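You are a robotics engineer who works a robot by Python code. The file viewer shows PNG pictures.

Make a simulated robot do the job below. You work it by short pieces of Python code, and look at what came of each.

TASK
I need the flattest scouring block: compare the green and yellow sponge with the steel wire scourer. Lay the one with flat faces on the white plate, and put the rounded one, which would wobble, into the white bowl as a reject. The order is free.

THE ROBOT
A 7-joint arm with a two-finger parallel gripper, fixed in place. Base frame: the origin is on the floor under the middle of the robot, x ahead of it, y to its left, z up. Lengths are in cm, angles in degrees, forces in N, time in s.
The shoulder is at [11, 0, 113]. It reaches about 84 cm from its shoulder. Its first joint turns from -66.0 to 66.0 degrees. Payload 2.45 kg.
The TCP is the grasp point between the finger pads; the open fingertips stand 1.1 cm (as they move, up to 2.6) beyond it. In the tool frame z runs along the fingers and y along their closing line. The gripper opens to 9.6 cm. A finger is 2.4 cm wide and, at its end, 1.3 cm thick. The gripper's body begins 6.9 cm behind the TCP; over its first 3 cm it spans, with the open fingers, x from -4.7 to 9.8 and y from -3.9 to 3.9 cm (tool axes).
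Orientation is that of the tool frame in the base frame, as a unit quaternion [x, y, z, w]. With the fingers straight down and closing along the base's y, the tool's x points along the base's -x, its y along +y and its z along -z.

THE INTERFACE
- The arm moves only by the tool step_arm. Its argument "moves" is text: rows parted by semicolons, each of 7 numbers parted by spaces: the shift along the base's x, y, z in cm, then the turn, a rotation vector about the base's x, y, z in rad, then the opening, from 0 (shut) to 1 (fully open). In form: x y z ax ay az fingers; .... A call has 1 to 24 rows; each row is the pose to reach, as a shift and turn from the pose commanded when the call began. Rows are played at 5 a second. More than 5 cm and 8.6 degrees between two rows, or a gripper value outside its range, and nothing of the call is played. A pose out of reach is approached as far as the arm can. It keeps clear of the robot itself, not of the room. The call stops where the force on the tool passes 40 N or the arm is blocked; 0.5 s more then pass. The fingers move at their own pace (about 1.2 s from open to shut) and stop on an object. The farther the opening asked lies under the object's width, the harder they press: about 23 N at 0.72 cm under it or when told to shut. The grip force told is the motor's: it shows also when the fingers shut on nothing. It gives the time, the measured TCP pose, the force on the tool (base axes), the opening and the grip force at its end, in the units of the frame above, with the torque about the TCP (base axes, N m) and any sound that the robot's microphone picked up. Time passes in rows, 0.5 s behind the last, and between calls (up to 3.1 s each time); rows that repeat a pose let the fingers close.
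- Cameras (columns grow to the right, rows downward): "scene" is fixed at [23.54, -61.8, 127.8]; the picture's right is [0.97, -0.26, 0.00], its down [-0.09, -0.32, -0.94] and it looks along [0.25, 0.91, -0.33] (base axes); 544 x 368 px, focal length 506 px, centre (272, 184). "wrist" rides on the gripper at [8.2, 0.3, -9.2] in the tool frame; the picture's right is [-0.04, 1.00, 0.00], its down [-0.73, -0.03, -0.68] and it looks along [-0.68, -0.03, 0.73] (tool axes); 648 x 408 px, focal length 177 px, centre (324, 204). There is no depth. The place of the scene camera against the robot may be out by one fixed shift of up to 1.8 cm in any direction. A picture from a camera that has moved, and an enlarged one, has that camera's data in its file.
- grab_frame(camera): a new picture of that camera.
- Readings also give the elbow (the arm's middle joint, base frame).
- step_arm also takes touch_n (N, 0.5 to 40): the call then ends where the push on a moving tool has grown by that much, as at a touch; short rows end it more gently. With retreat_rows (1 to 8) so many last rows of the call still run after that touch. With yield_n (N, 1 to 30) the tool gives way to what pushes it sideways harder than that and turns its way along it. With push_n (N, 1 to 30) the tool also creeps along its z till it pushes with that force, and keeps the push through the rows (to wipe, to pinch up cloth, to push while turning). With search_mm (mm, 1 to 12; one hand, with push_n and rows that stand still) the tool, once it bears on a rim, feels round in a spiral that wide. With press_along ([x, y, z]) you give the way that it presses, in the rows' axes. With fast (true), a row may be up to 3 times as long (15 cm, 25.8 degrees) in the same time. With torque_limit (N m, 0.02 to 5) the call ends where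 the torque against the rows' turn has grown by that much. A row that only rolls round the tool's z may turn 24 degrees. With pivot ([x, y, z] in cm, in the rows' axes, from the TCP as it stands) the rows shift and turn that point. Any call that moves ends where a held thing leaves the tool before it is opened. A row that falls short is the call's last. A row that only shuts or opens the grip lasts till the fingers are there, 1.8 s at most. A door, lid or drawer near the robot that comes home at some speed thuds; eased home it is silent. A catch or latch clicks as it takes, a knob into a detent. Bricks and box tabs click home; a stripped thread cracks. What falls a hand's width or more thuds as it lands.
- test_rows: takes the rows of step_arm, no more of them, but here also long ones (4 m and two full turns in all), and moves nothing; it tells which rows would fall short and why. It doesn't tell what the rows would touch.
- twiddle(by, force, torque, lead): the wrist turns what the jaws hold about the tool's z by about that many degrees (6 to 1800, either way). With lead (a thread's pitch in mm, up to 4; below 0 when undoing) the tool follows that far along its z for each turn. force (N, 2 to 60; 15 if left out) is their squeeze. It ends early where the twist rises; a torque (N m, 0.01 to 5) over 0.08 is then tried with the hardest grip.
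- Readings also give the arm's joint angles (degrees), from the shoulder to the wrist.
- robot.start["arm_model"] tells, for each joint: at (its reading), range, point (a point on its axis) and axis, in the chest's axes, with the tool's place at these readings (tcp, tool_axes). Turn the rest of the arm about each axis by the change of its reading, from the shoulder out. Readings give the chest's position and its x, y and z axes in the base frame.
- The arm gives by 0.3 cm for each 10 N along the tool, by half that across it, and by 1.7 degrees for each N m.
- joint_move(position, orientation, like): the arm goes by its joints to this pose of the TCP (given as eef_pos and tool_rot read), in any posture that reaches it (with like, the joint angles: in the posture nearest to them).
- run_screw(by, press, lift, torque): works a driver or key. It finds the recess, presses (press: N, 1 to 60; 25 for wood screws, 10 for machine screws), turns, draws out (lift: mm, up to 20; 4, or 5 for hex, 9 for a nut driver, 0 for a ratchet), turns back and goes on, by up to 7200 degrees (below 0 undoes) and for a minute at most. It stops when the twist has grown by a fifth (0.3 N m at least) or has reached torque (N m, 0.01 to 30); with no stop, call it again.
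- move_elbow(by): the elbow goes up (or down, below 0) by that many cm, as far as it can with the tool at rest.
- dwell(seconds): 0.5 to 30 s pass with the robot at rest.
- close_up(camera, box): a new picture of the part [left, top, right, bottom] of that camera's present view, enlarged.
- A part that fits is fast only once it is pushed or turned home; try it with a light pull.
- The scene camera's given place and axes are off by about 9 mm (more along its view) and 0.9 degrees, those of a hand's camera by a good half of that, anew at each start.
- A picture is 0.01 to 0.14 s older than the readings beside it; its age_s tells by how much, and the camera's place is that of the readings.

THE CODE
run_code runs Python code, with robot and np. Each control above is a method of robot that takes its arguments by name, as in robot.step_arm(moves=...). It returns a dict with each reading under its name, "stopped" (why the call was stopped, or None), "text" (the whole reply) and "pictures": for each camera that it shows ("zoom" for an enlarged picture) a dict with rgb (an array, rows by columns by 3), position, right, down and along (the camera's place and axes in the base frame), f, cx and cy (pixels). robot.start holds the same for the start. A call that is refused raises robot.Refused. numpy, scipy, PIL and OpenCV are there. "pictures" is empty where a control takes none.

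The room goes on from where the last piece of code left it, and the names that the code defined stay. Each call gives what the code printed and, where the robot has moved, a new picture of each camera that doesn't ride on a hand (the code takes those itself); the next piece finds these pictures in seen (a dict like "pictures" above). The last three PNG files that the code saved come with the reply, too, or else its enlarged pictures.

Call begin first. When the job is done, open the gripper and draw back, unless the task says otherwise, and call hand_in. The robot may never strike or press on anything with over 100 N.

Request:
begin()

```text
The code runs in /workdir/runs/start0.
time: 0.0
eef_pos: [26.26, 28.34, 110.41]
tool_rot: [0.0, 1.0, 0.0, 0.0]
wrist_force: [0.8, 0.2, -0.3]
moment: [0.02, 0.0, 0.01]
grip_width: 9.61
grip_force: 0.1
joint angles: [-49.5, 4.3, 12.9, 116.6, -1.1, 59.2, 62.9]
elbow: [14.16, 4.5, 145.11]
chest position: [11.03, -0.01, 113.03]
chest axes: [[1.0, -0.0002, 0.0], [0.0002, 1.0, 0.0], [0.0, 0.0, 1.0]]
at 0 s; pictures: scene
```

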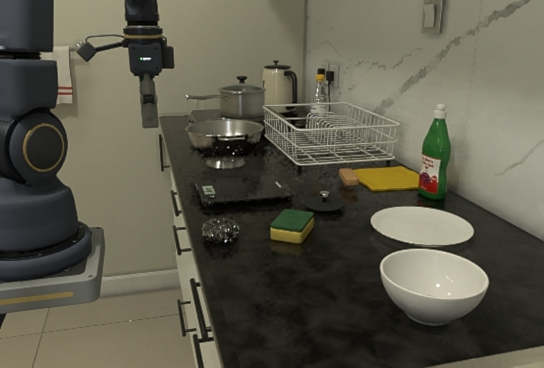

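```python
from PIL import Image
print({k:v for k,v in robot.start.items() if k not in('pictures',)})
for k,p in robot.start['pictures'].items(): print(k,{a:b for a,b in p.items() if a!='rgb'})
w=robot.grab_frame(camera='wrist')
p=w['pictures']['wrist']; print({a:b for a,b in p.items() if a!='rgb'})
Image.fromarray(p['rgb']).resize((1296,816),Image.LANCZOS).save('w.png')
z=robot.close_up(camera='scene',box=[180,160,360,280])
Image.fromarray(z['pictures']['zoom']['rgb']).save('z1.png')
z=robot.close_up(camera='scene',box=[340,180,544,340])
Image.fromarray(z['pictures']['zoom']['rgb']).save('z2.png')
```

```text
{'stopped': None, 'text': 'time: 0.0\neef_pos: [26.26, 28.34, 110.41]\ntool_rot: [0.0, 1.0, 0.0, 0.0]\nwrist_force: [0.8, 0.2, -0.3]\nmoment: [0.02, 0.0, 0.01]\ngrip_width: 9.61\ngrip_force: 0.1\njoint angles: [-49.5, 4.3, 12.9, 116.6, -1.1, 59.2, 62.9]\nelbow: [14.16, 4.5, 145.11]\nchest position: [11.03, -0.01, 113.03]\nchest axes: [[1.0, -0.0002, 0.0], [0.0002, 1.0, 0.0], [0.0, 0.0, 1.0]]', 'time': 0.0, 'eef_pos': [26.26, 28.34, 110.41], 'tool_rot': [0.0, 1.0, 0.0, 0.0], 'wrist_force': [0.8, 0.2, -0.3], 'moment': [0.02, 0.0, 0.01], 'grip_width': 9.61, 'grip_force': 0.1, 'joint angles': [-49.5, 4.3, 12.9, 116.6, -1.1, 59.2, 62.9], 'elbow': [14.16, 4.5, 145.11], 'chest position': [11.03, -0.01, 113.03], 'chest axes': [[1.0, -0.0002, 0.0], [0.0002, 1.0, 0.0], [0.0, 0.0, 1.0]], 'arm_model': {'at': [-49.52, 4.26, 12.86, 116.64, -1.1, 59.22, 62.92], 'range': [[-64.0, 64.0], [-84.0, 118.0], [-147.0, 147.0], [2.0, 147.0], [-164.0, 164.0], [-115.0, 115.0], [-172.0, 172.0]], 'point': [[0.0, 0.0, -11.6], [0.0, 0.0, 0.0], [0.47, 0.55, 9.65], [2.84, 4.28, 31.95], [7.26, 12.8, 29.46], [15.17, 28.28, 19.11], [15.17, 28.28, 12.61]], 'axis': [[0.0, 0.0, -1.0], [-0.7606, 0.6492,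 0.0], [0.0482, 0.0565, 0.9972], [-0.8857, 0.464, 0.0165], [0.3912, 0.7649, -0.5118], [-0.8903, 0.4554, 0.0], [0.0, 0.0001, -1.0]], 'slides': [False, False, False, False, False, False, False], 'tcp': [15.17, 28.28, -2.55], 'tool_axes': [[-1.0, 0.0002, 0.0], [0.0002, 1.0, 0.0001], [0.0, 0.0001, -1.0]]}}
scene {'position': array([ 23.54, -61.8 , 127.8 ]), 'right': array([ 0.9653, -0.2612,  0.    ]), 'down': array([-0.087 , -0.3216, -0.9429]), 'along': array([ 0.2462,  0.9101, -0.3332]), 'f': 505.5, 'cx': 272.0, 'cy': 184.0, 'age_s': 0.095}
wrist {'position': array([ 18.1 ,  28.64, 119.68]), 'right': array([0.0389, 0.9993, 0.0018]), 'down': array([ 0.7328, -0.0296,  0.6798]), 'along': array([ 0.6793, -0.0251, -0.7334]), 'f': 177.4, 'cx': 324.0, 'cy': 204.0, 'age_s': 0.043}
{'position': array([ 18.1 ,  28.64, 119.68]), 'right': array([0.0389, 0.9993, 0.0018]), 'down': array([ 0.7328, -0.0296,  0.6798]), 'along': array([ 0.6793, -0.0251, -0.7334]), 'f': 177.4, 'cx': 324.0, 'cy': 204.0, 'age_s': 0.043}
at 0 s; pictures: w.png, z1.png, z2.png
```

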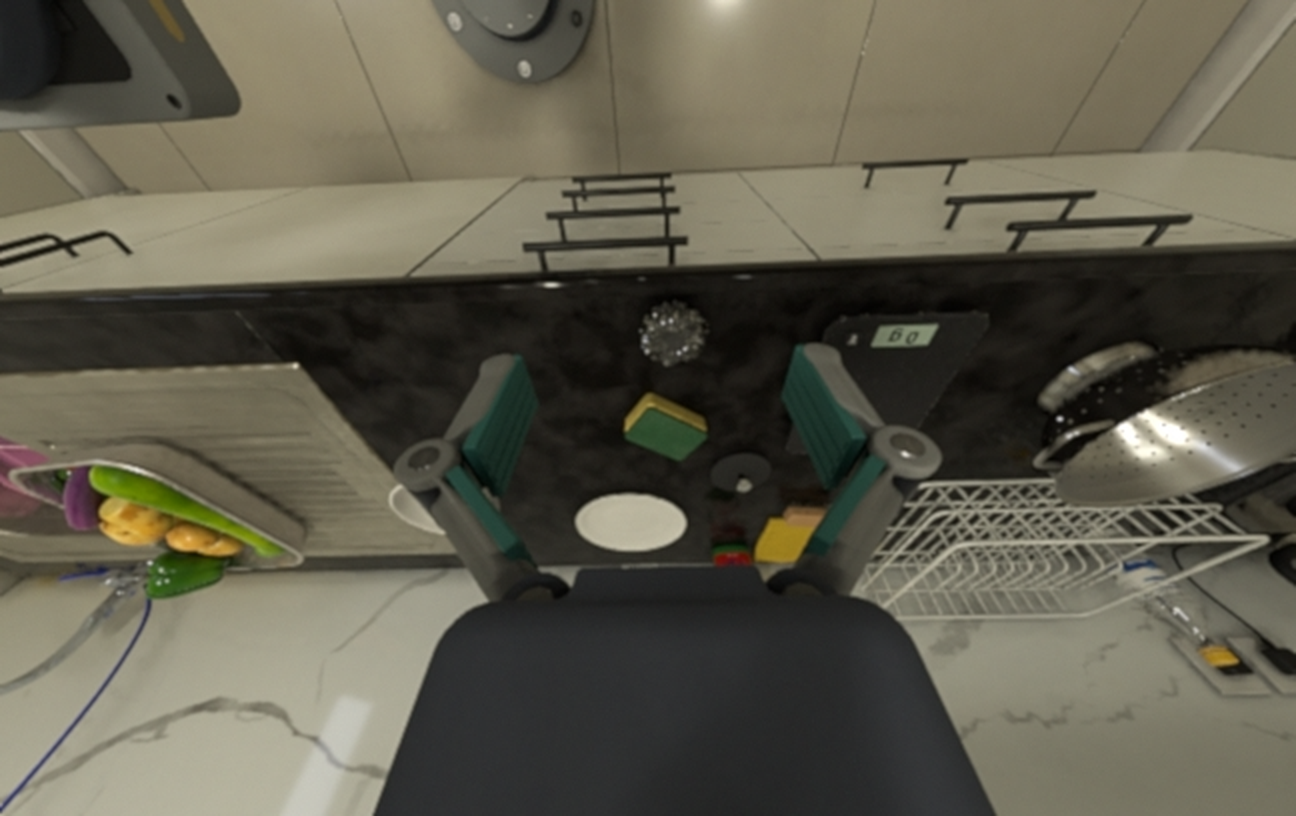

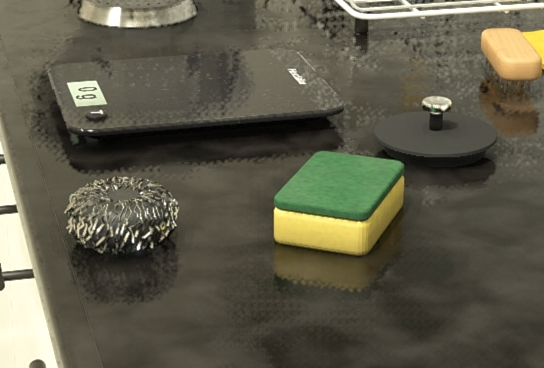

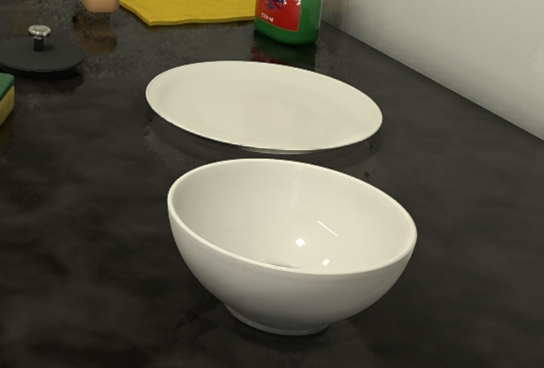

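```python
def ray(p,u,v):
    d=np.array(p['along'])+np.array(p['right'])*(u-p['cx'])/p['f']+np.array(p['down'])*(v-p['cy'])/p['f']
    return np.array(p['position'],float),d/np.linalg.norm(d)
def tri(*rs):
    A=np.zeros((3,3));b=np.zeros(3)
    for o,d in rs:
        M=np.eye(3)-np.outer(d,d);A+=M;b+=M@o
    x=np.linalg.solve(A,b)
    return x.round(2),[round(float(np.linalg.norm((np.eye(3)-np.outer(d,d))@(x-o))),2) for o,d in rs]
def onz(p,u,v,z):
    o,d=ray(p,u,v);return (o+d*(z-o[2])/d[2]).round(2)
def proj(p,x):
    d=np.array(x,float)-p['position'];z=d@p['along']
    return np.array([p['cx']+p['f']*(d@p['right'])/z,p['cy']+p['f']*(d@p['down'])/z]).round(1)
S0=robot.start['pictures']['scene'];W0=p
print('scourer',tri(ray(S0,221,230),ray(W0,336.5,166.5)))
print('sponge top',tri(ray(S0,292.5,220.5),ray(W0,333,215.5)))
print('plate',tri(ray(S0,422,226),ray(W0,315.5,260.5)))
print('knob',tri(ray(S0,324.3,194),ray(W0,372,242.5)))
z=robot.close_up(camera='wrist',box=[270,130,410,290]); WZ0=z['pictures']['zoom']
print(WZ0['rgb'].shape,{a:b for a,b in WZ0.items() if a!='rgb'})
Image.fromarray(WZ0['rgb']).resize((WZ0['rgb'].shape[1]*2,WZ0['rgb'].shape[0]*2),Image.LANCZOS).save('z1.png')
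```

```text
scourer (array([38.24, 30.6 , 85.36]), [0.42, 0.42])
sponge top (array([52.94, 29.74, 86.19]), [0.39, 0.39])
plate (array([79.01, 23.08, 84.74]), [0.32, 0.32])
knob (array([64.53, 41.73, 86.85]), [0.67, 0.67])
(408, 648, 3) {'position': array([ 18.1 ,  28.64, 119.68]), 'right': array([0.0389, 0.9993, 0.0018]), 'down': array([ 0.7328, -0.0296,  0.6798]), 'along': array([ 0.6793, -0.0251, -0.7334]), 'f': 452.3, 'cx': 283.2, 'cy': 188.7, 'age_s': 0.043}
at 0 s; pictures: z1.png
```

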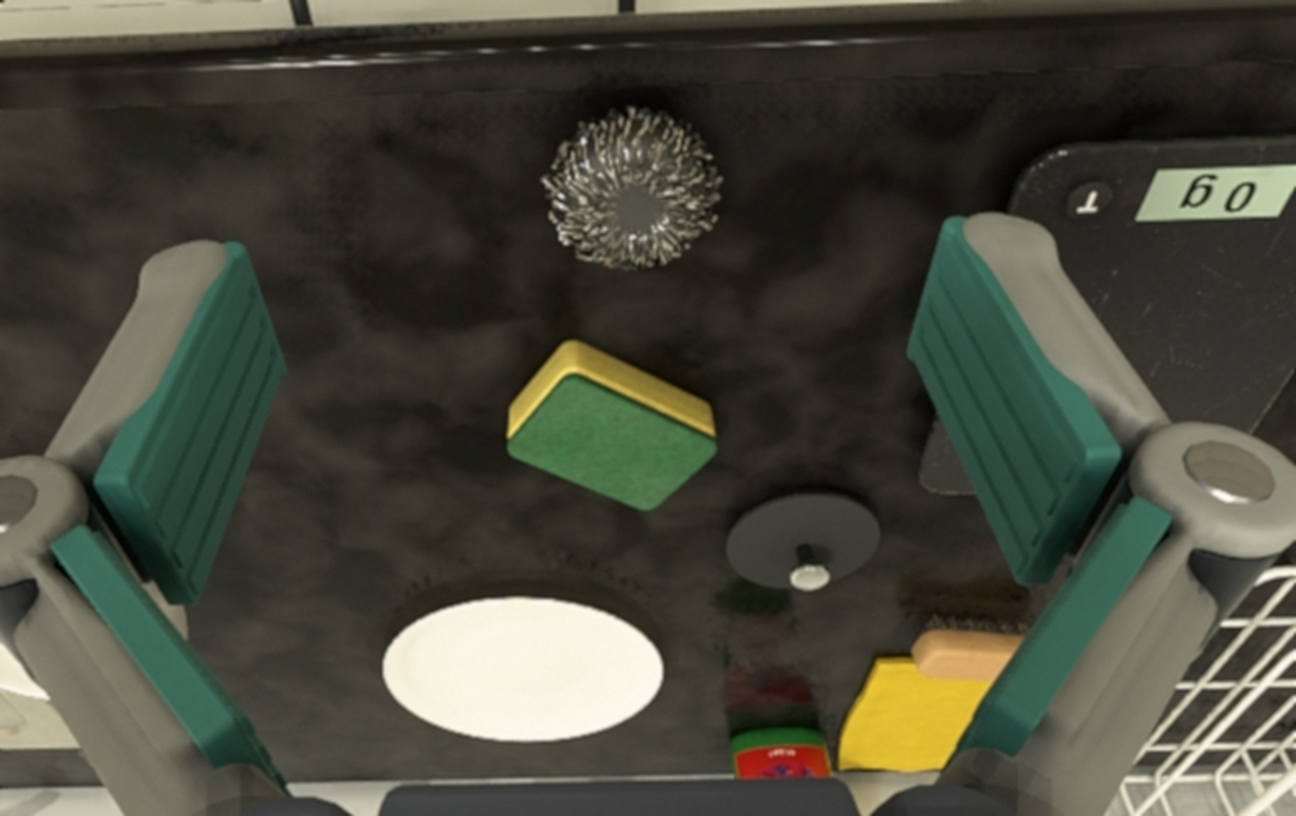

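```python
from scipy.spatial.transform import Rotation as Rot
z=robot.close_up(camera='scene',box=[180,160,360,280]); SZ0=z['pictures']['zoom']
cs=[]
for a,b in [((573,372),(274,203)),((718,444),(319,151)),((650,513),(406,163)),((505,447),(366,221))]:
    print(tri(ray(WZ0,a[0]/2,a[1]/2),ray(SZ0,*b)), onz(WZ0,a[0]/2,a[1]/2,86.3), onz(SZ0,*b,86.3))
for zz in (89,91,93):
    print('bowl',zz,[onz(S0,u,v,zz) for u,v in [(380,266),(489,282),(425,249),(445,299)]])
print('plate',[onz(S0,u,v,85) for u,v in [(371,220),(474,232),(415,206),(430,246)]])
print('plate',[onz(WZ0,u/2,v/2,85) for u,v in [(383,670),(664,672),(523,597),(523,742)]])
def Rtool(yaw,lean,flip=True):
    # yaw: heading of lean; lean: tilt of the fingers outward from vertical
    R0=np.array([[1,0,0],[0,-1,0],[0,0,-1]]) if flip else np.array([[-1,0,0],[0,1,0],[0,0,-1]])
    return Rot.from_euler('z',yaw,degrees=True)*Rot.from_euler('y',-lean,degrees=True)*Rot.from_matrix(R0)
cur=dict(pos=np.array(robot.start['eef_pos']),R=Rot.from_quat(robot.start['tool_rot']))
def test(pos,R,g=1):
    d=np.array(pos)-cur['pos'];rv=(R*cur['R'].inv()).as_rotvec()
    r=robot.test_rows(moves=' '.join(f'{x:.4f}' for x in [*d,*rv,g]))
    return r['text']
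for lean in (20,30,35,40):
    print(lean,test([79,23,87],Rtool(19,lean,False)))
```

```text
(array([47.87, 27.79, 86.41]), [0.52, 0.52]) [48.66 27.84 86.3 ] [47.35 27.22 86.3 ]
(array([53.17, 35.29, 86.62]), [0.51, 0.51]) [54.25 35.49 86.3 ] [52.79 35.09 86.3 ]
(array([58.56, 31.8 , 86.64]), [0.64, 0.64]) [60.01 31.96 86.3 ] [58.04 31.37 86.3 ]
(array([53.07, 23.96, 86.31]), [0.64, 0.64]) [54.02 23.97 86.3 ] [52.32 22.97 86.3 ]
bowl 89 [array([58.52,  2.22, 89.  ]), array([71.94, -6.49, 89.  ]), array([68.55,  5.62, 89.  ]), array([62.98, -8.84, 89.  ])]
bowl 91 [array([56.72, -1.08, 91.  ]), array([69.45, -9.34, 91.  ]), array([66.23,  2.15, 91.  ]), array([ 60.95, -11.57,  91.  ])]
bowl 93 [array([54.92, -4.38, 93.  ]), array([ 66.95, -12.19,  93.  ]), array([63.91, -1.33, 93.  ]), array([ 58.92, -14.3 ,  93.  ])]
plate [array([69.41, 27.58, 85.  ]), array([86.68, 16.68, 85.  ]), array([82.49, 32.23, 85.  ]), array([74.77, 13.44, 85.  ])]
plate [array([79.41, 12.63, 85.  ]), array([80.58, 33.59, 85.  ]), array([70.28, 23.75, 85.  ]), array([91.52, 22.23, 85.  ])]
20 would fall short: row 1 (row 1: the arm is stretched; short by 3.1 cm and 1.0 degrees; no clear posture reaches the last pose from here; it does with the tool turned by [10.0, -28.0, 0.0] degrees about the base axes)
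30 every row is in reach
35 every row is in reach
40 every row is in reach
at 0 s; pictures: scene, 006_zoom.png
```

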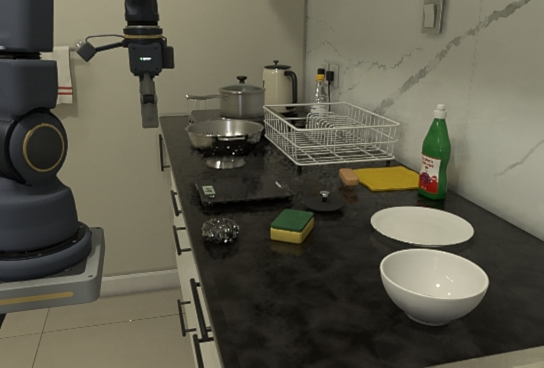

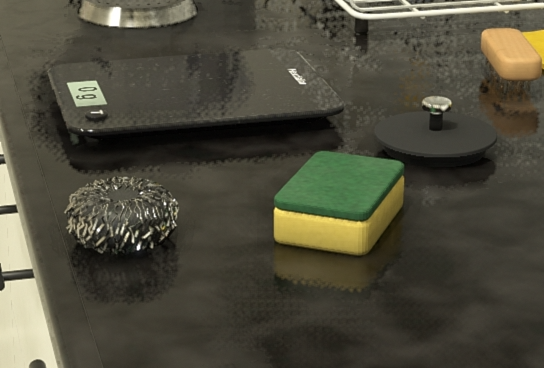

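```python
def upd(r):
    cur['pos']=np.array(r['eef_pos']);cur['R']=Rot.from_quat(r['tool_rot']);cur['r']=r
cur['g']=1.0
def brief(r):
    print({k:r.get(k) for k in ('stopped','eef_pos','tool_rot','wrist_force','grip_width','grip_force','joint angles')}, [l for l in r['text'].split('\n') if 'sound' in l.lower() or 'short' in l.lower() or 'heard' in l.lower()])
def go(pos=None,R=None,g=None,step=3.0,astep=6.0,hold=1,quiet=False,**kw):
    pos=cur['pos'] if pos is None else np.array(pos,float)
    R=cur['R'] if R is None else R
    g=cur['g'] if g is None else g
    while True:
        d=pos-cur['pos'];rv=(R*cur['R'].inv()).as_rotvec()
        n=max(1,int(np.ceil(max(np.linalg.norm(d)/step,np.degrees(np.linalg.norm(rv))/astep))))
        m=min(n,24-hold)
        rows=[[*(d*i/n),*(rv*i/n),g] for i in range(1,m+1)]
        rows+= [rows[-1]]*hold
        r=robot.step_arm(moves='; '.join(' '.join(f'{x:.4f}' for x in row) for row in rows),**kw)
        upd(r);cur['g']=g
        if m==n or r['stopped']: break
    if not quiet: brief(r)
    return r
def wpic(name=None,box=None,scale=2):
    if box is None: p=robot.grab_frame(camera='wrist')['pictures']['wrist']
    else: p=robot.close_up(camera='wrist',box=box)['pictures']['zoom']
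    if name: Image.fromarray(p['rgb']).resize((p['rgb'].shape[1]*scale,p['rgb'].shape[0]*scale),Image.LANCZOS).save(name)
    return p
def spic(name,box,scale=2):
    p=robot.close_up(camera='scene',box=box)['pictures']['zoom']
    Image.fromarray(p['rgb']).resize((p['rgb'].shape[1]*scale,p['rgb'].shape[0]*scale),Image.LANCZOS).save(name)
    return p
RD=Rtool(0,0,False)
go([52,-3,110],RD)
W1=wpic('w1.png',[162,80,486,284])
go([52,24,104],RD)
W2=wpic('w2.png',[162,80,486,284])
go([38.3,30.6,100],RD)
W3=wpic('w3.png',[162,80,486,284])
```

```text
{'stopped': None, 'eef_pos': [51.83, -3.02, 110.24], 'tool_rot': [0.0, 1.0, 0.0, -0.001], 'wrist_force': [-1.1, -0.7, 0.5], 'grip_width': 9.61, 'grip_force': 0.1, 'joint angles': [-7.8, 19.3, -15.3, 97.6, 5.6, 63.9, -9.1]} []
{'stopped': None, 'eef_pos': [52.12, 23.73, 103.45], 'tool_rot': [0.0, 1.0, -0.002, -0.001], 'wrist_force': [-0.2, -0.3, -0.7], 'grip_width': 9.61, 'grip_force': 0.1, 'joint angles': [-36.1, 35.0, -8.8, 86.1, 5.7, 59.5, 25.9]} []
{'stopped': None, 'eef_pos': [38.41, 30.72, 100.27], 'tool_rot': [0.0, 1.0, -0.001, 0.002], 'wrist_force': [-0.6, 0.2, -0.3], 'grip_width': 9.61, 'grip_force': 0.0, 'joint angles': [-53.6, 27.9, -6.6, 105.3, 4.0, 47.0, 45.2]} []
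at 7 s; pictures: scene, w1.png, w2.png, w3.png
```

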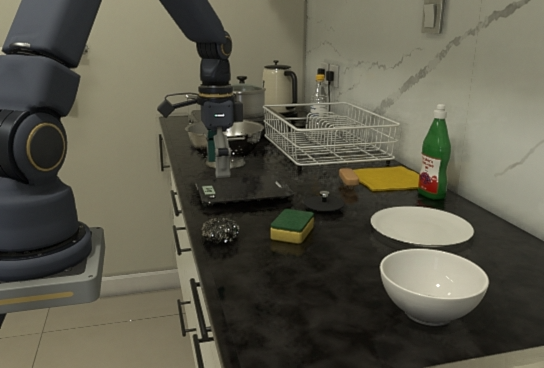

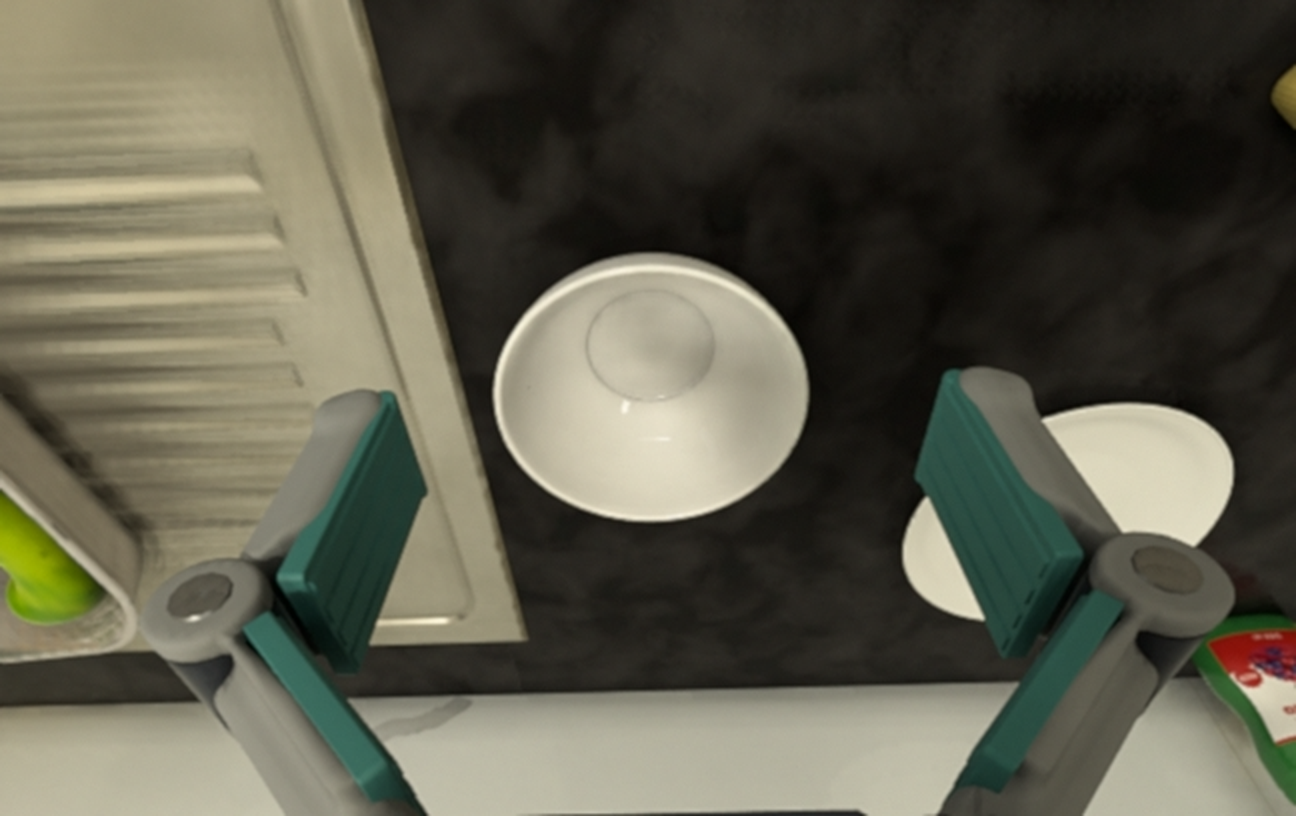

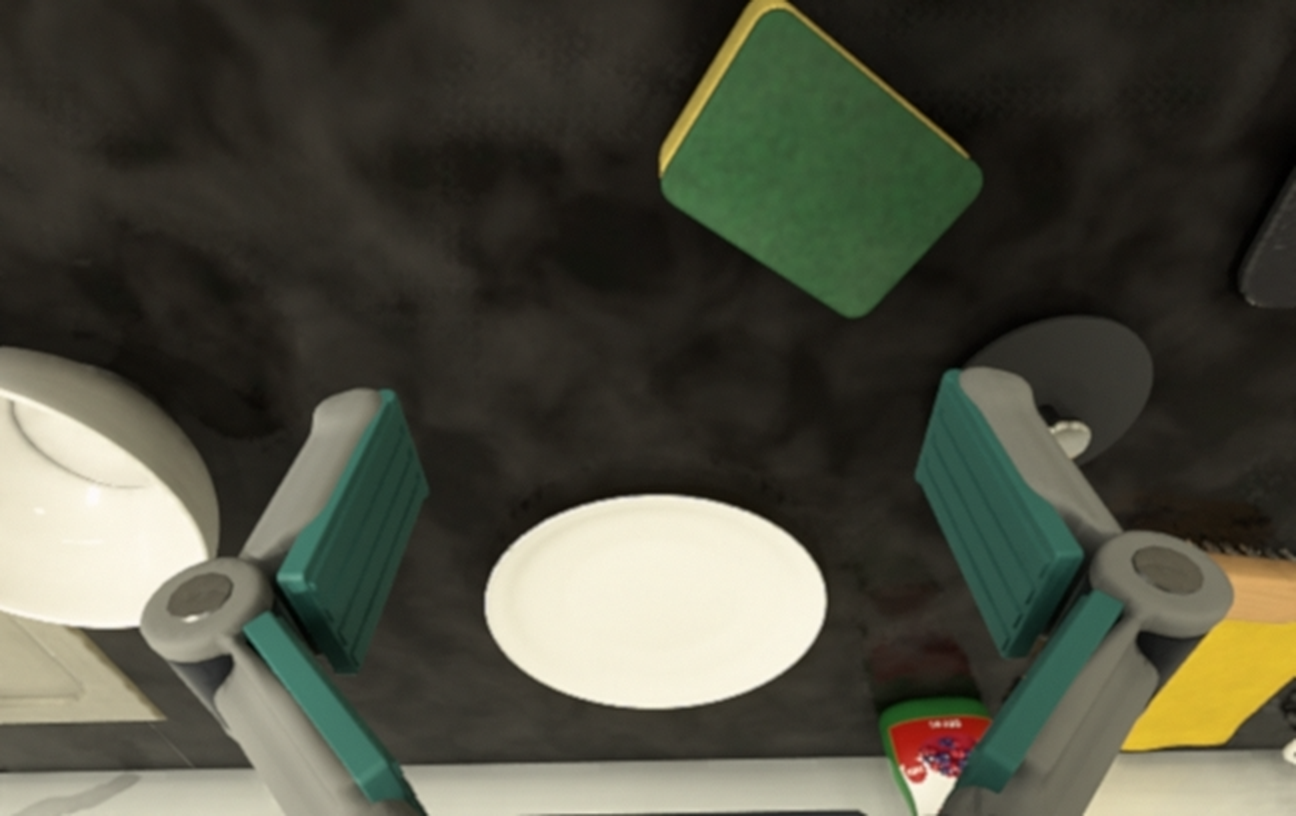

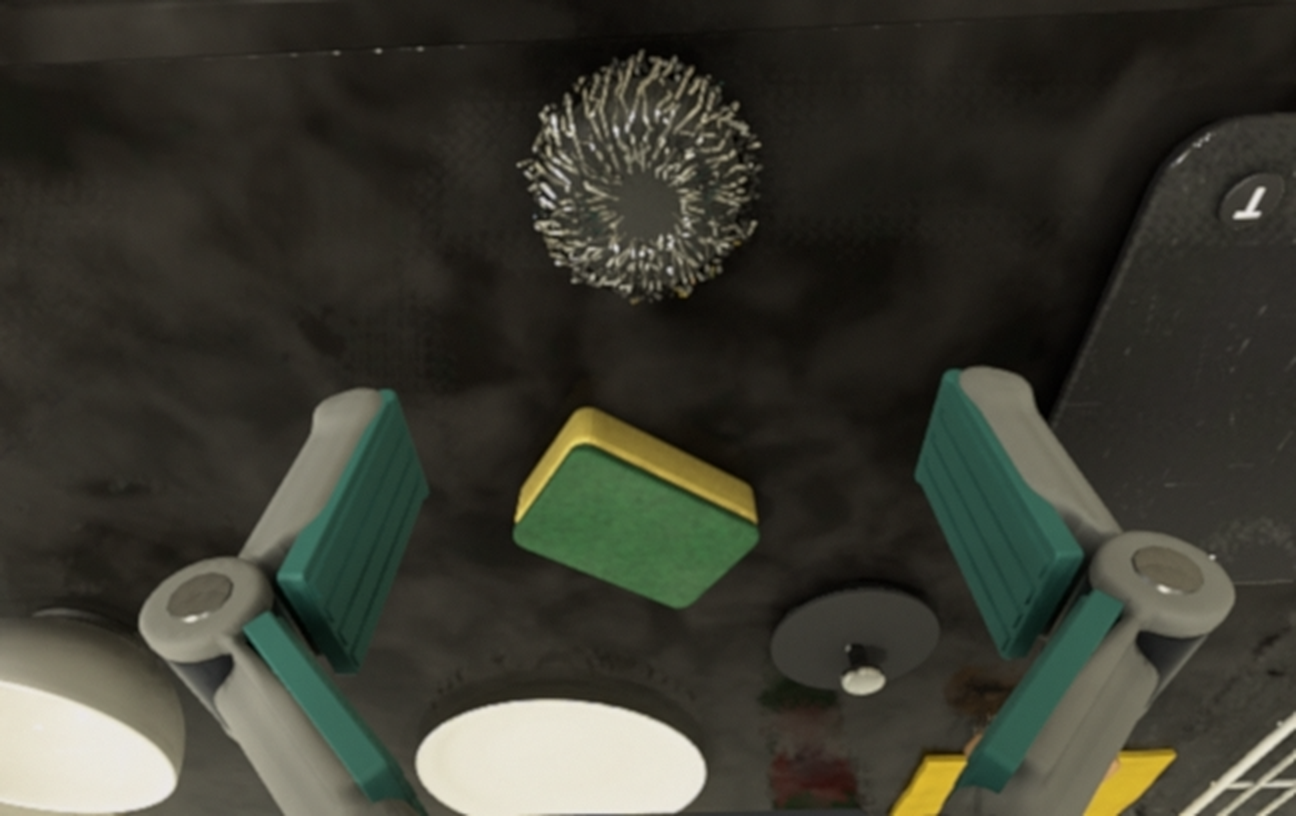

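```python
r=robot.dwell(seconds=0.5);upd(r);brief(r)
def R2(p,u,v): return ray(p,u/2,v/2)
for a,b,c in [((573,372),(776,2),(582,441)),((718,444),(988,176),(762,536)),((650,513),(855,323),(682,611)),((505,447),(656,191),(510,540))]:
    print('sp',tri(R2(WZ0,*a),R2(W2,*b),R2(W3,*c)))
print('knob',tri(R2(WZ0,810,577),R2(W2,1068,436),R2(W3,863,681)))
print('scourer top',tri(R2(WZ0,636,208),R2(W3,648,207)))
for zz in (85,86):
  print(zz,[onz(W3,u/2,v/2,zz) for u,v in [(522,175),(762,175),(645,52),(645,302)]])
def circ(p,pts,z):
    P=np.array([onz(p,u,v,z)[:2] for u,v in pts]);A=np.c_[2*P,np.ones(len(P))];s=np.linalg.lstsq(A,(P**2).sum(1),rcond=None)[0]
    return s[:2].round(2),round(float(np.sqrt(s[2]+s[0]**2+s[1]**2)),2)
h=lambda L:[(u/2,v/2) for u,v in L]
for zz in (89,90,91,92):
    print('bowl',zz,circ(W1,h([(493,392),(809,390),(650,522),(650,263)]),zz),circ(S0,[(380,266),(489,282),(425,249),(445,299)],zz))
for zz in (83.5,84,85):print('bowl floor',zz,circ(W1,h([(587,345),(714,345),(650,290),(650,400)]),zz))
for zz in (84,85,86):
    print('plate',zz,circ(W2,h([(485,602),(827,600),(655,493),(655,709)]),zz),circ(WZ0,h([(383,670),(664,672),(523,597),(523,742)]),zz),circ(W1,h([(902,550),(1234,470),(1130,403),(975,618),(1060,412)]),zz))
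```

```text
{'stopped': None, 'eef_pos': [38.44, 30.72, 100.28], 'tool_rot': [0.001, 1.0, -0.001, 0.0], 'wrist_force': [-1.0, 0.2, -0.4], 'grip_width': 9.61, 'grip_force': 0.0, 'joint angles': [-53.4, 27.9, -6.5, 105.2, 4.1, 47.1, 44.9]} []
sp (array([47.59, 27.89, 87.38]), [0.06, 0.02, 0.07])
sp (array([52.65, 35.27, 87.88]), [0.12, 0.03, 0.09])
sp (array([58.11, 31.79, 87.75]), [0.06, 0.04, 0.03])
sp (array([52.86, 24.13, 87.48]), [0.07, 0.0, 0.07])
knob (array([63.2 , 41.26, 88.76]), [0.05, 0.05, 0.07])
scourer top (array([38.4 , 30.86, 87.58]), [0.09, 0.09])
85 [array([38.11, 26.77, 85.  ]), array([38.45, 34.74, 85.  ]), array([34.76, 31.01, 85.  ]), array([42.87, 30.64, 85.  ])]
86 [array([37.78, 26.95, 86.  ]), array([38.1, 34.6, 86. ]), array([34.57, 31.02, 86.  ]), array([42.35, 30.67, 86.  ])]
bowl 89 (array([65.56, -3.24]), 8.19) (array([65.6 , -1.56]), 7.89)
bowl 90 (array([64.84, -3.22]), 7.92) (array([64.52, -3.11]), 7.69)
bowl 91 (array([64.12, -3.19]), 7.65) (array([63.43, -4.66]), 7.48)
bowl 92 (array([63.4 , -3.17]), 7.38) (array([62.35, -6.22]), 7.28)
bowl floor 83.5 (array([65.05, -3.22]), 3.64)
bowl floor 84 (array([64.76, -3.21]), 3.59)
bowl floor 85 (array([64.16, -3.2 ]), 3.49)
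plate 84 (array([81.37, 23.19]), 11.11) (array([82.73, 22.9 ]), 10.9) (array([80.4 , 25.19]), 10.77)
plate 85 (array([80.06, 23.23]), 10.72) (array([80.91, 23.06]), 10.59) (array([79.36, 24.41]), 10.47)
plate 86 (array([78.76, 23.27]), 10.33) (array([79.1 , 23.22]), 10.29) (array([78.32, 23.62]), 10.16)
at 8 s; pictures: scene
```

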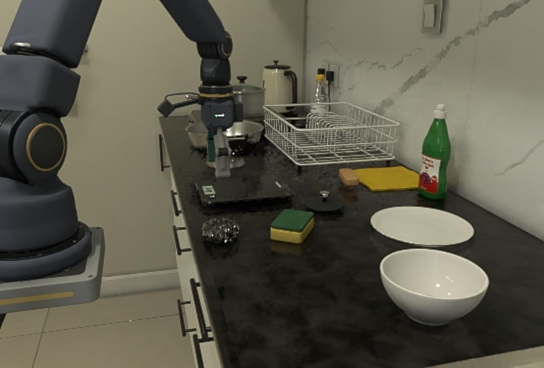

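```python
cmd=dict(pos=cur['pos'].copy(),R=cur['R'])
def go(pos=None,R=None,g=None,step=3.0,astep=6.0,hold=2,quiet=False,**kw):
    pos=cmd['pos'].copy() if pos is None else np.array(pos,float)
    R=cmd['R'] if R is None else R
    g=cur['g'] if g is None else g
    while True:
        d=pos-cmd['pos'];rv=(R*cmd['R'].inv()).as_rotvec()
        n=max(1,int(np.ceil(max(np.linalg.norm(d)/step,np.degrees(np.linalg.norm(rv))/astep))))
        m=min(n,24-hold)
        rows=[[*(d*i/n),*(rv*i/n),g] for i in range(1,m+1)]
        rows+= [rows[-1]]*hold
        r=robot.step_arm(moves='; '.join(' '.join(f'{x:.4f}' for x in row) for row in rows),**kw)
        upd(r);cur['g']=g
        cmd['pos']=cmd['pos']+d*m/n;cmd['R']=Rot.from_rotvec(rv*m/n)*cmd['R']
        if r['stopped'] or np.linalg.norm(cmd['pos']-cur['pos'])>0.6:
            print('RESYNC',r['stopped'],cmd['pos'].round(2),cur['pos'])
            cmd['pos']=cur['pos'].copy();cmd['R']=cur['R'];break
        if m==n: break
    if not quiet: brief(r)
    return r
r=go([38.3,30.8,91],RD,step=2)
W4=wpic('w1.png',[162,80,486,284])
spic('z1.png',[170,150,290,260])
print('scourer top',tri(R2(WZ0,636,208),R2(W3,648,207)), proj(W4,[38.4,30.86,87.58])*2)
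```

```text
{'stopped': None, 'eef_pos': [38.12, 30.81, 91.18], 'tool_rot': [0.002, 1.0, 0.003, 0.001], 'wrist_force': [-0.1, 0.2, 0.2], 'grip_width': 9.61, 'grip_force': 0.0, 'joint angles': [-52.3, 39.1, -4.7, 108.0, 5.9, 32.7, 43.8]} []
scourer top (array([38.4 , 30.86, 87.58]), [0.09, 0.09]) [640.2 375.6]
at 9 s; pictures: scene, w1.png, z1.png
```

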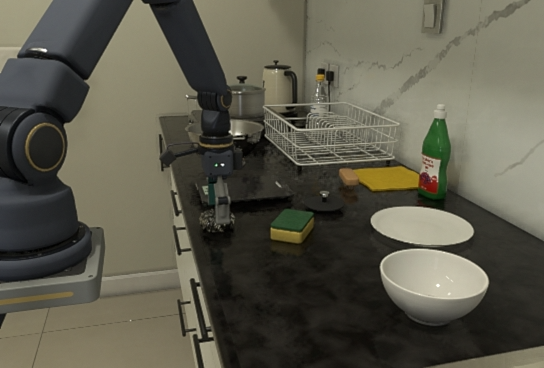

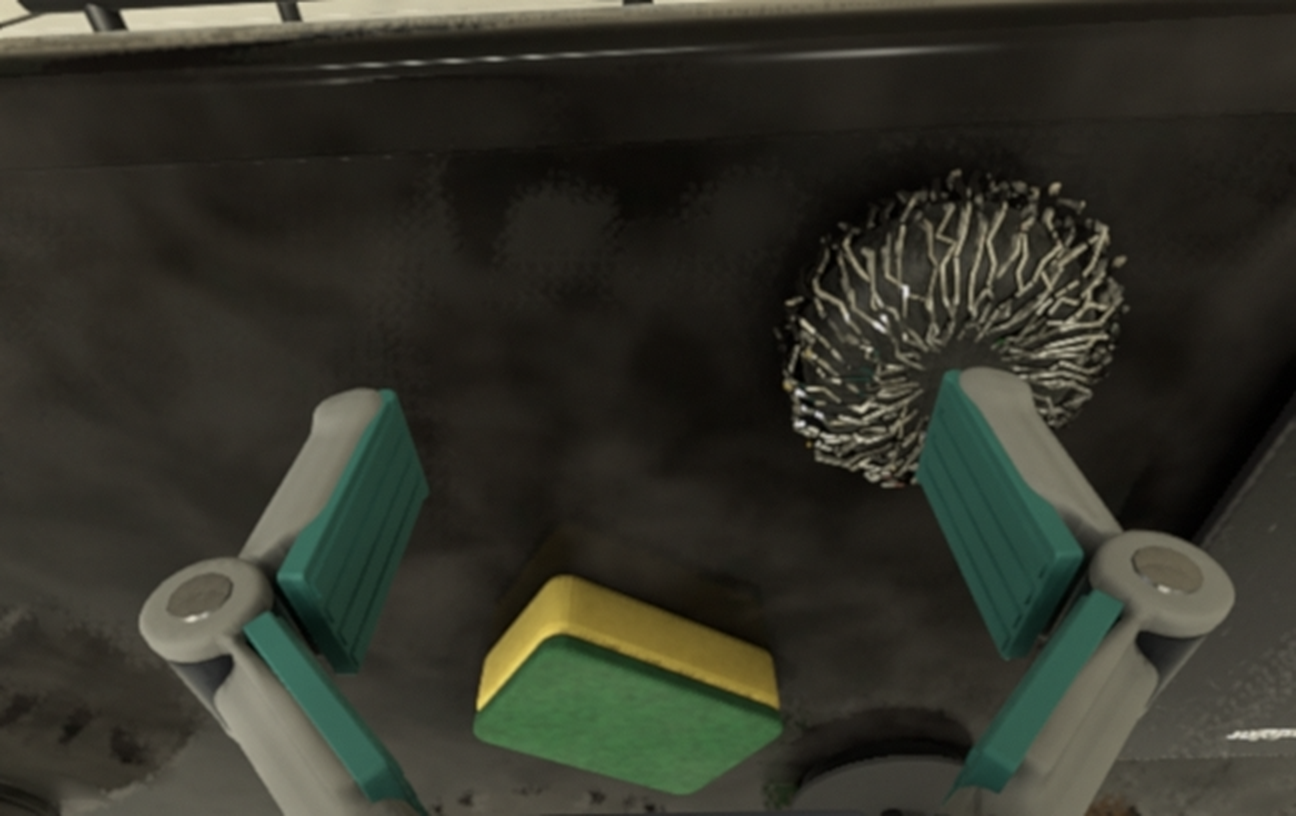

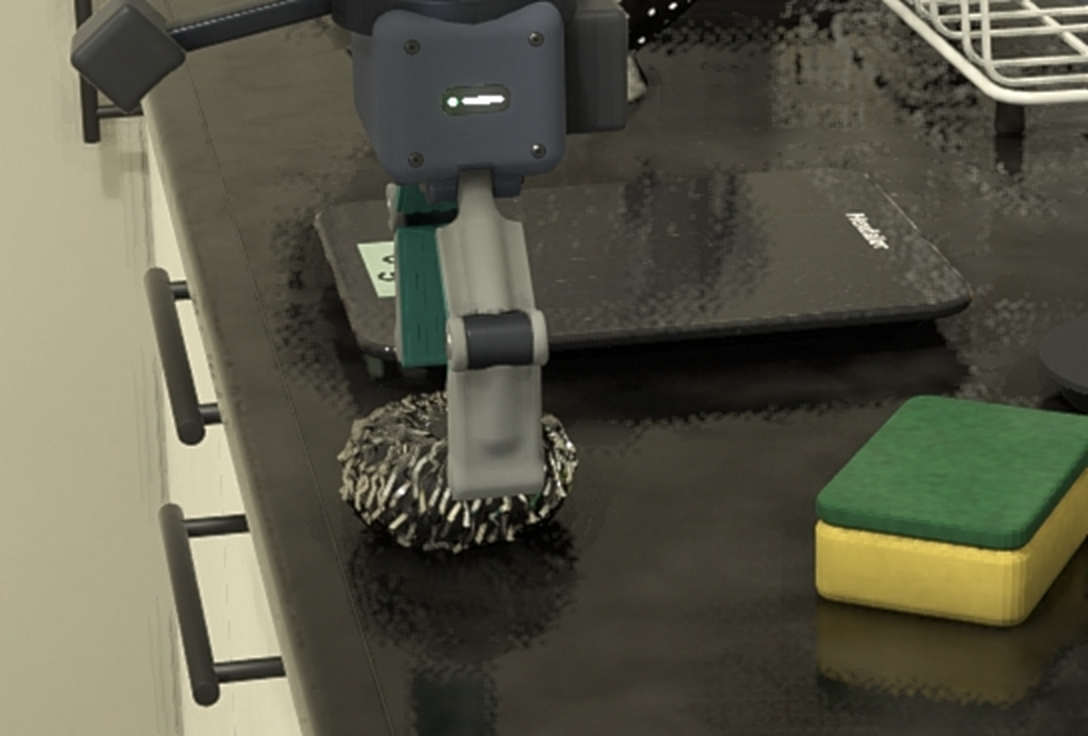

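```python
print(cur['r']['text'])
r=robot.dwell(seconds=2);upd(r);print(r['text'])
W5=wpic('w1.png',[162,80,486,284])
r=go([38.3,30.8,99],RD,step=2)
W6=wpic('w2.png',[162,80,486,284])
SZ1=spic('z1.png',[180,160,360,280])
```

```text
time: 9.4
eef_pos: [38.12, 30.81, 91.18]
tool_rot: [0.002, 1.0, 0.003, 0.001]
wrist_force: [-0.1, 0.2, 0.2]
mean force: [0.03, 0.17, -0.42]
moment: [0.01, 0.0, -0.02]
grip_width: 9.61
grip_force: 0.0
joint angles: [-52.3, 39.1, -4.7, 108.0, 5.9, 32.7, 43.8]
elbow: [25.12, 17.58, 136.33]
joints allow a turn about the tool's z of: [140.0, -270.0]
chest position: [11.03, -0.01, 113.03]
chest axes: [[1.0, 0.0, 0.0], [0.0, 1.0, 0.0], [0.0, 0.0, 1.0]]
time: 11.4
eef_pos: [38.1, 30.82, 91.19]
tool_rot: [0.001, 1.0, 0.004, 0.001]
wrist_force: [-0.8, 0.1, -0.2]
mean force: [0.13, 0.03, 0.06]
moment: [0.01, -0.03, 0.01]
grip_width: 9.61
grip_force: 0.0
joint angles: [-52.3, 39.1, -4.7, 108.1, 5.9, 32.7, 43.8]
elbow: [24.67, 17.66, 136.28]
chest position: [11.03, -0.01, 113.03]
chest axes: [[1.0, 0.0, 0.0], [0.0, 1.0, 0.0], [0.0, 0.0, 1.0]]
{'stopped': None, 'eef_pos': [38.05, 31.03, 99.11], 'tool_rot': [0.002, 1.0, 0.004, 0.001], 'wrist_force': [-0.6, -0.2, -0.1], 'grip_width': 9.61, 'grip_force': 0.1, 'joint angles': [-53.4, 28.9, -5.8, 106.2, 4.3, 44.7, 45.2]} []
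at 13 s; pictures: scene, w1.png, w2.png, z1.png
```

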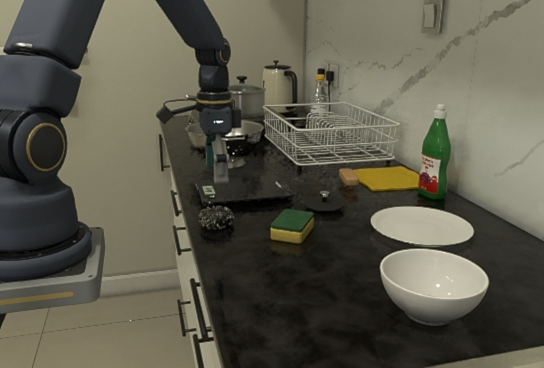

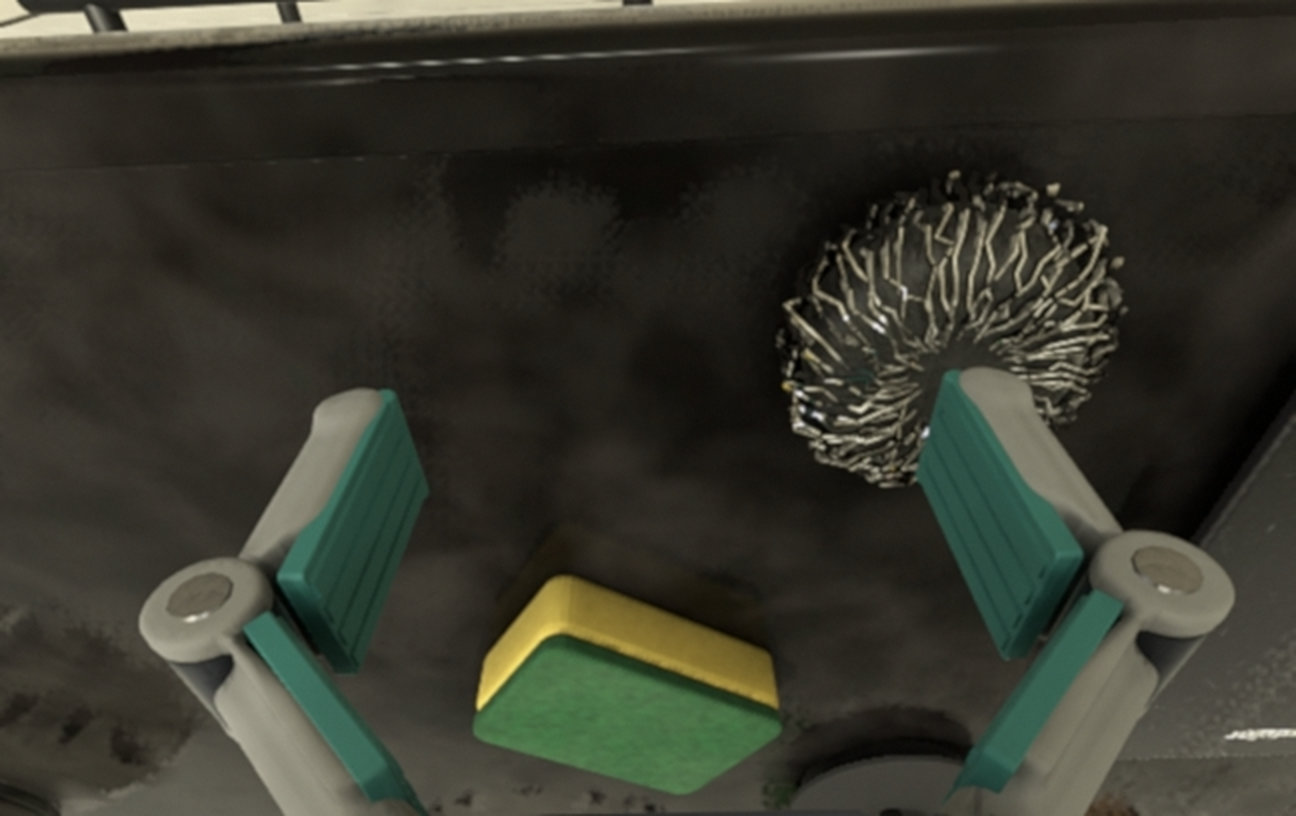

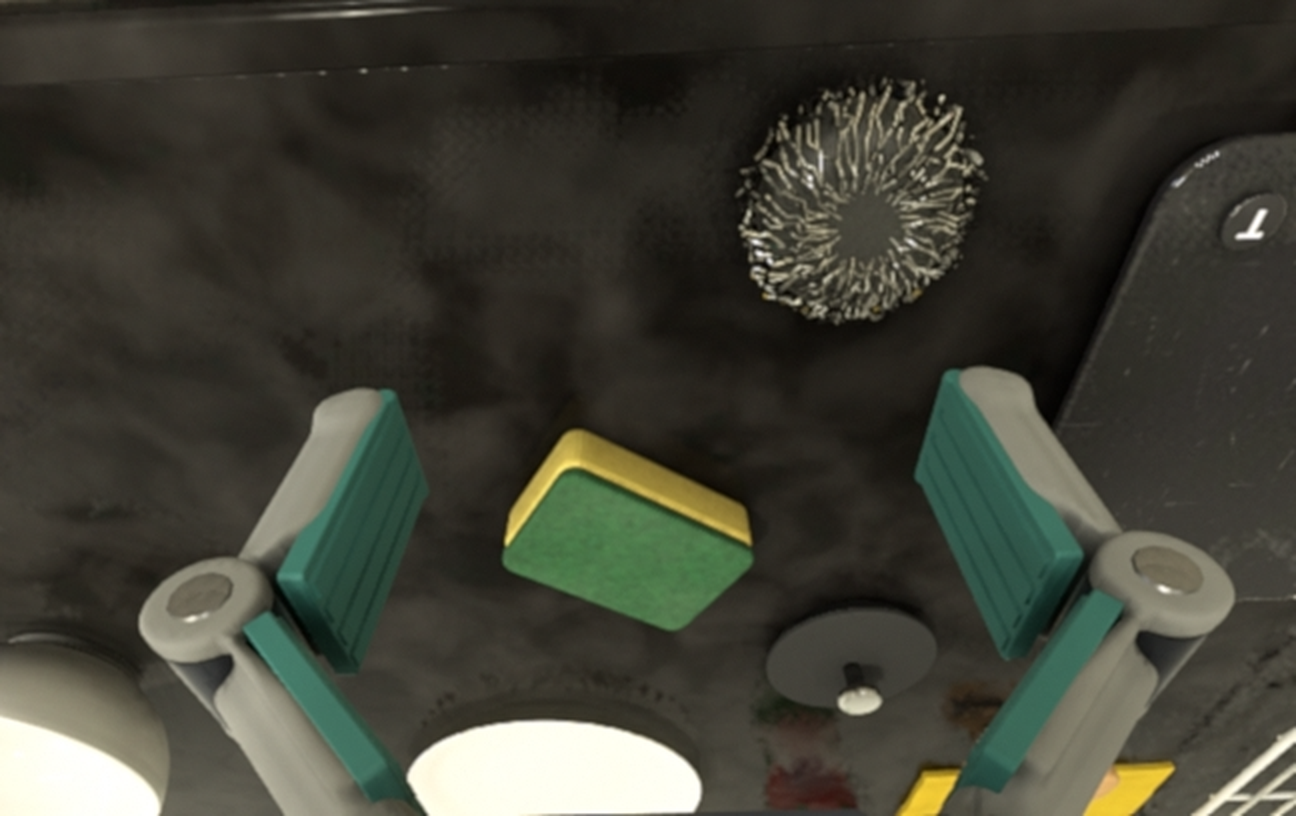

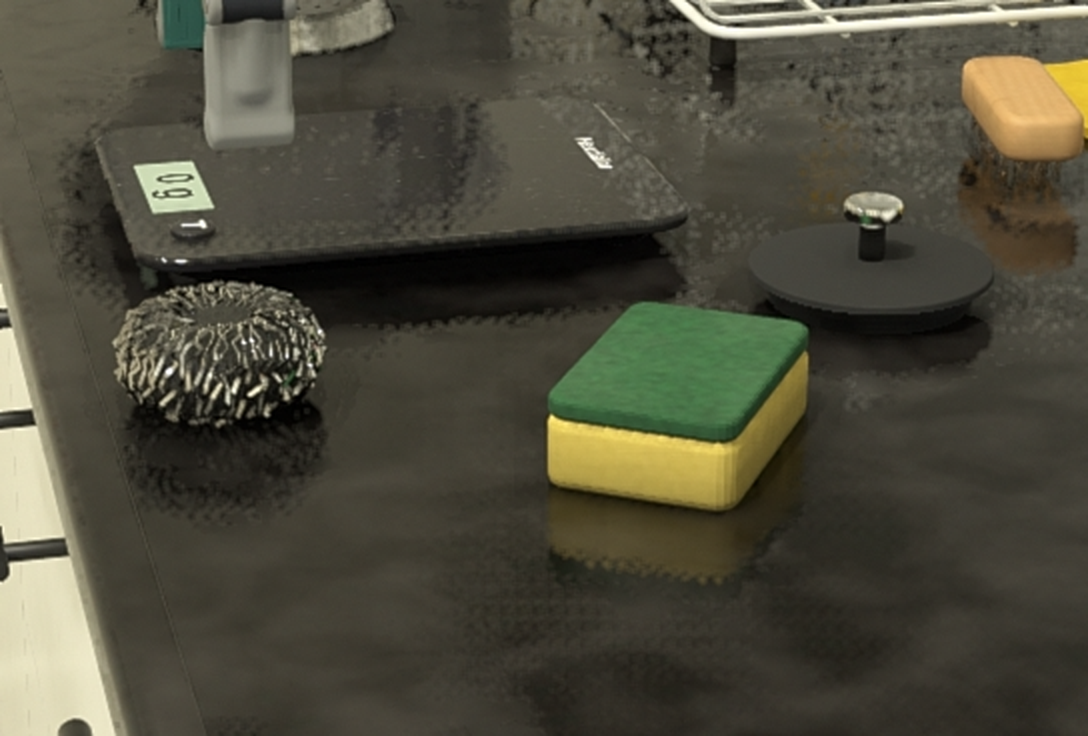

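```python
c=onz(W6,868/2,230/2,87.6);print(c, tri(R2(W6,868,230),R2(W5,957,375)))
print([onz(W6,u/2,v/2,86.2) for u,v in [(740,210),(982,180),(885,80),(840,322)]])
print('scale edge',[onz(W6,u/2,v/2,86) for u,v in [(1165,190),(1110,310),(1060,420)]])
r=go([c[0],c[1],97],RD,step=2)
r=go([c[0],c[1],91.5],RD,step=2)
W7=wpic('w1.png',[162,80,486,284])
print(onz(W7,324,187,87.6))
spic('z1.png',[170,150,290,260]);
```

```text
[38.64 37.83 87.6 ] (array([38.78, 37.85, 87.37]), [0.07, 0.07])
[array([38.42, 34.16, 86.2 ]), array([37.83, 41.46, 86.2 ]), array([35.  , 38.01, 86.2 ]), array([42.46, 37.83, 86.2 ])]
scale edge [array([38.45, 47.31, 86.  ]), array([42.53, 47.25, 86.  ]), array([47.29, 47.19, 86.  ])]
{'stopped': None, 'eef_pos': [38.46, 38.0, 97.04], 'tool_rot': [0.002, 1.0, 0.003, 0.001], 'wrist_force': [1.1, -0.5, 0.6], 'grip_width': 9.61, 'grip_force': 0.0, 'joint angles': [-53.4, 39.2, 0.9, 92.1, -0.6, 48.3, 54.6]} []
{'stopped': None, 'eef_pos': [38.47, 37.99, 91.47], 'tool_rot': [0.001, 1.0, 0.003, 0.001], 'wrist_force': [-0.7, -0.8, -0.3], 'grip_width': 9.61, 'grip_force': 0.1, 'joint angles': [-53.5, 45.6, 0.8, 92.8, -0.6, 41.2, 54.6]} []
[38.83 38.31 87.6 ]
at 15 s; pictures: scene, w1.png, z1.png
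```

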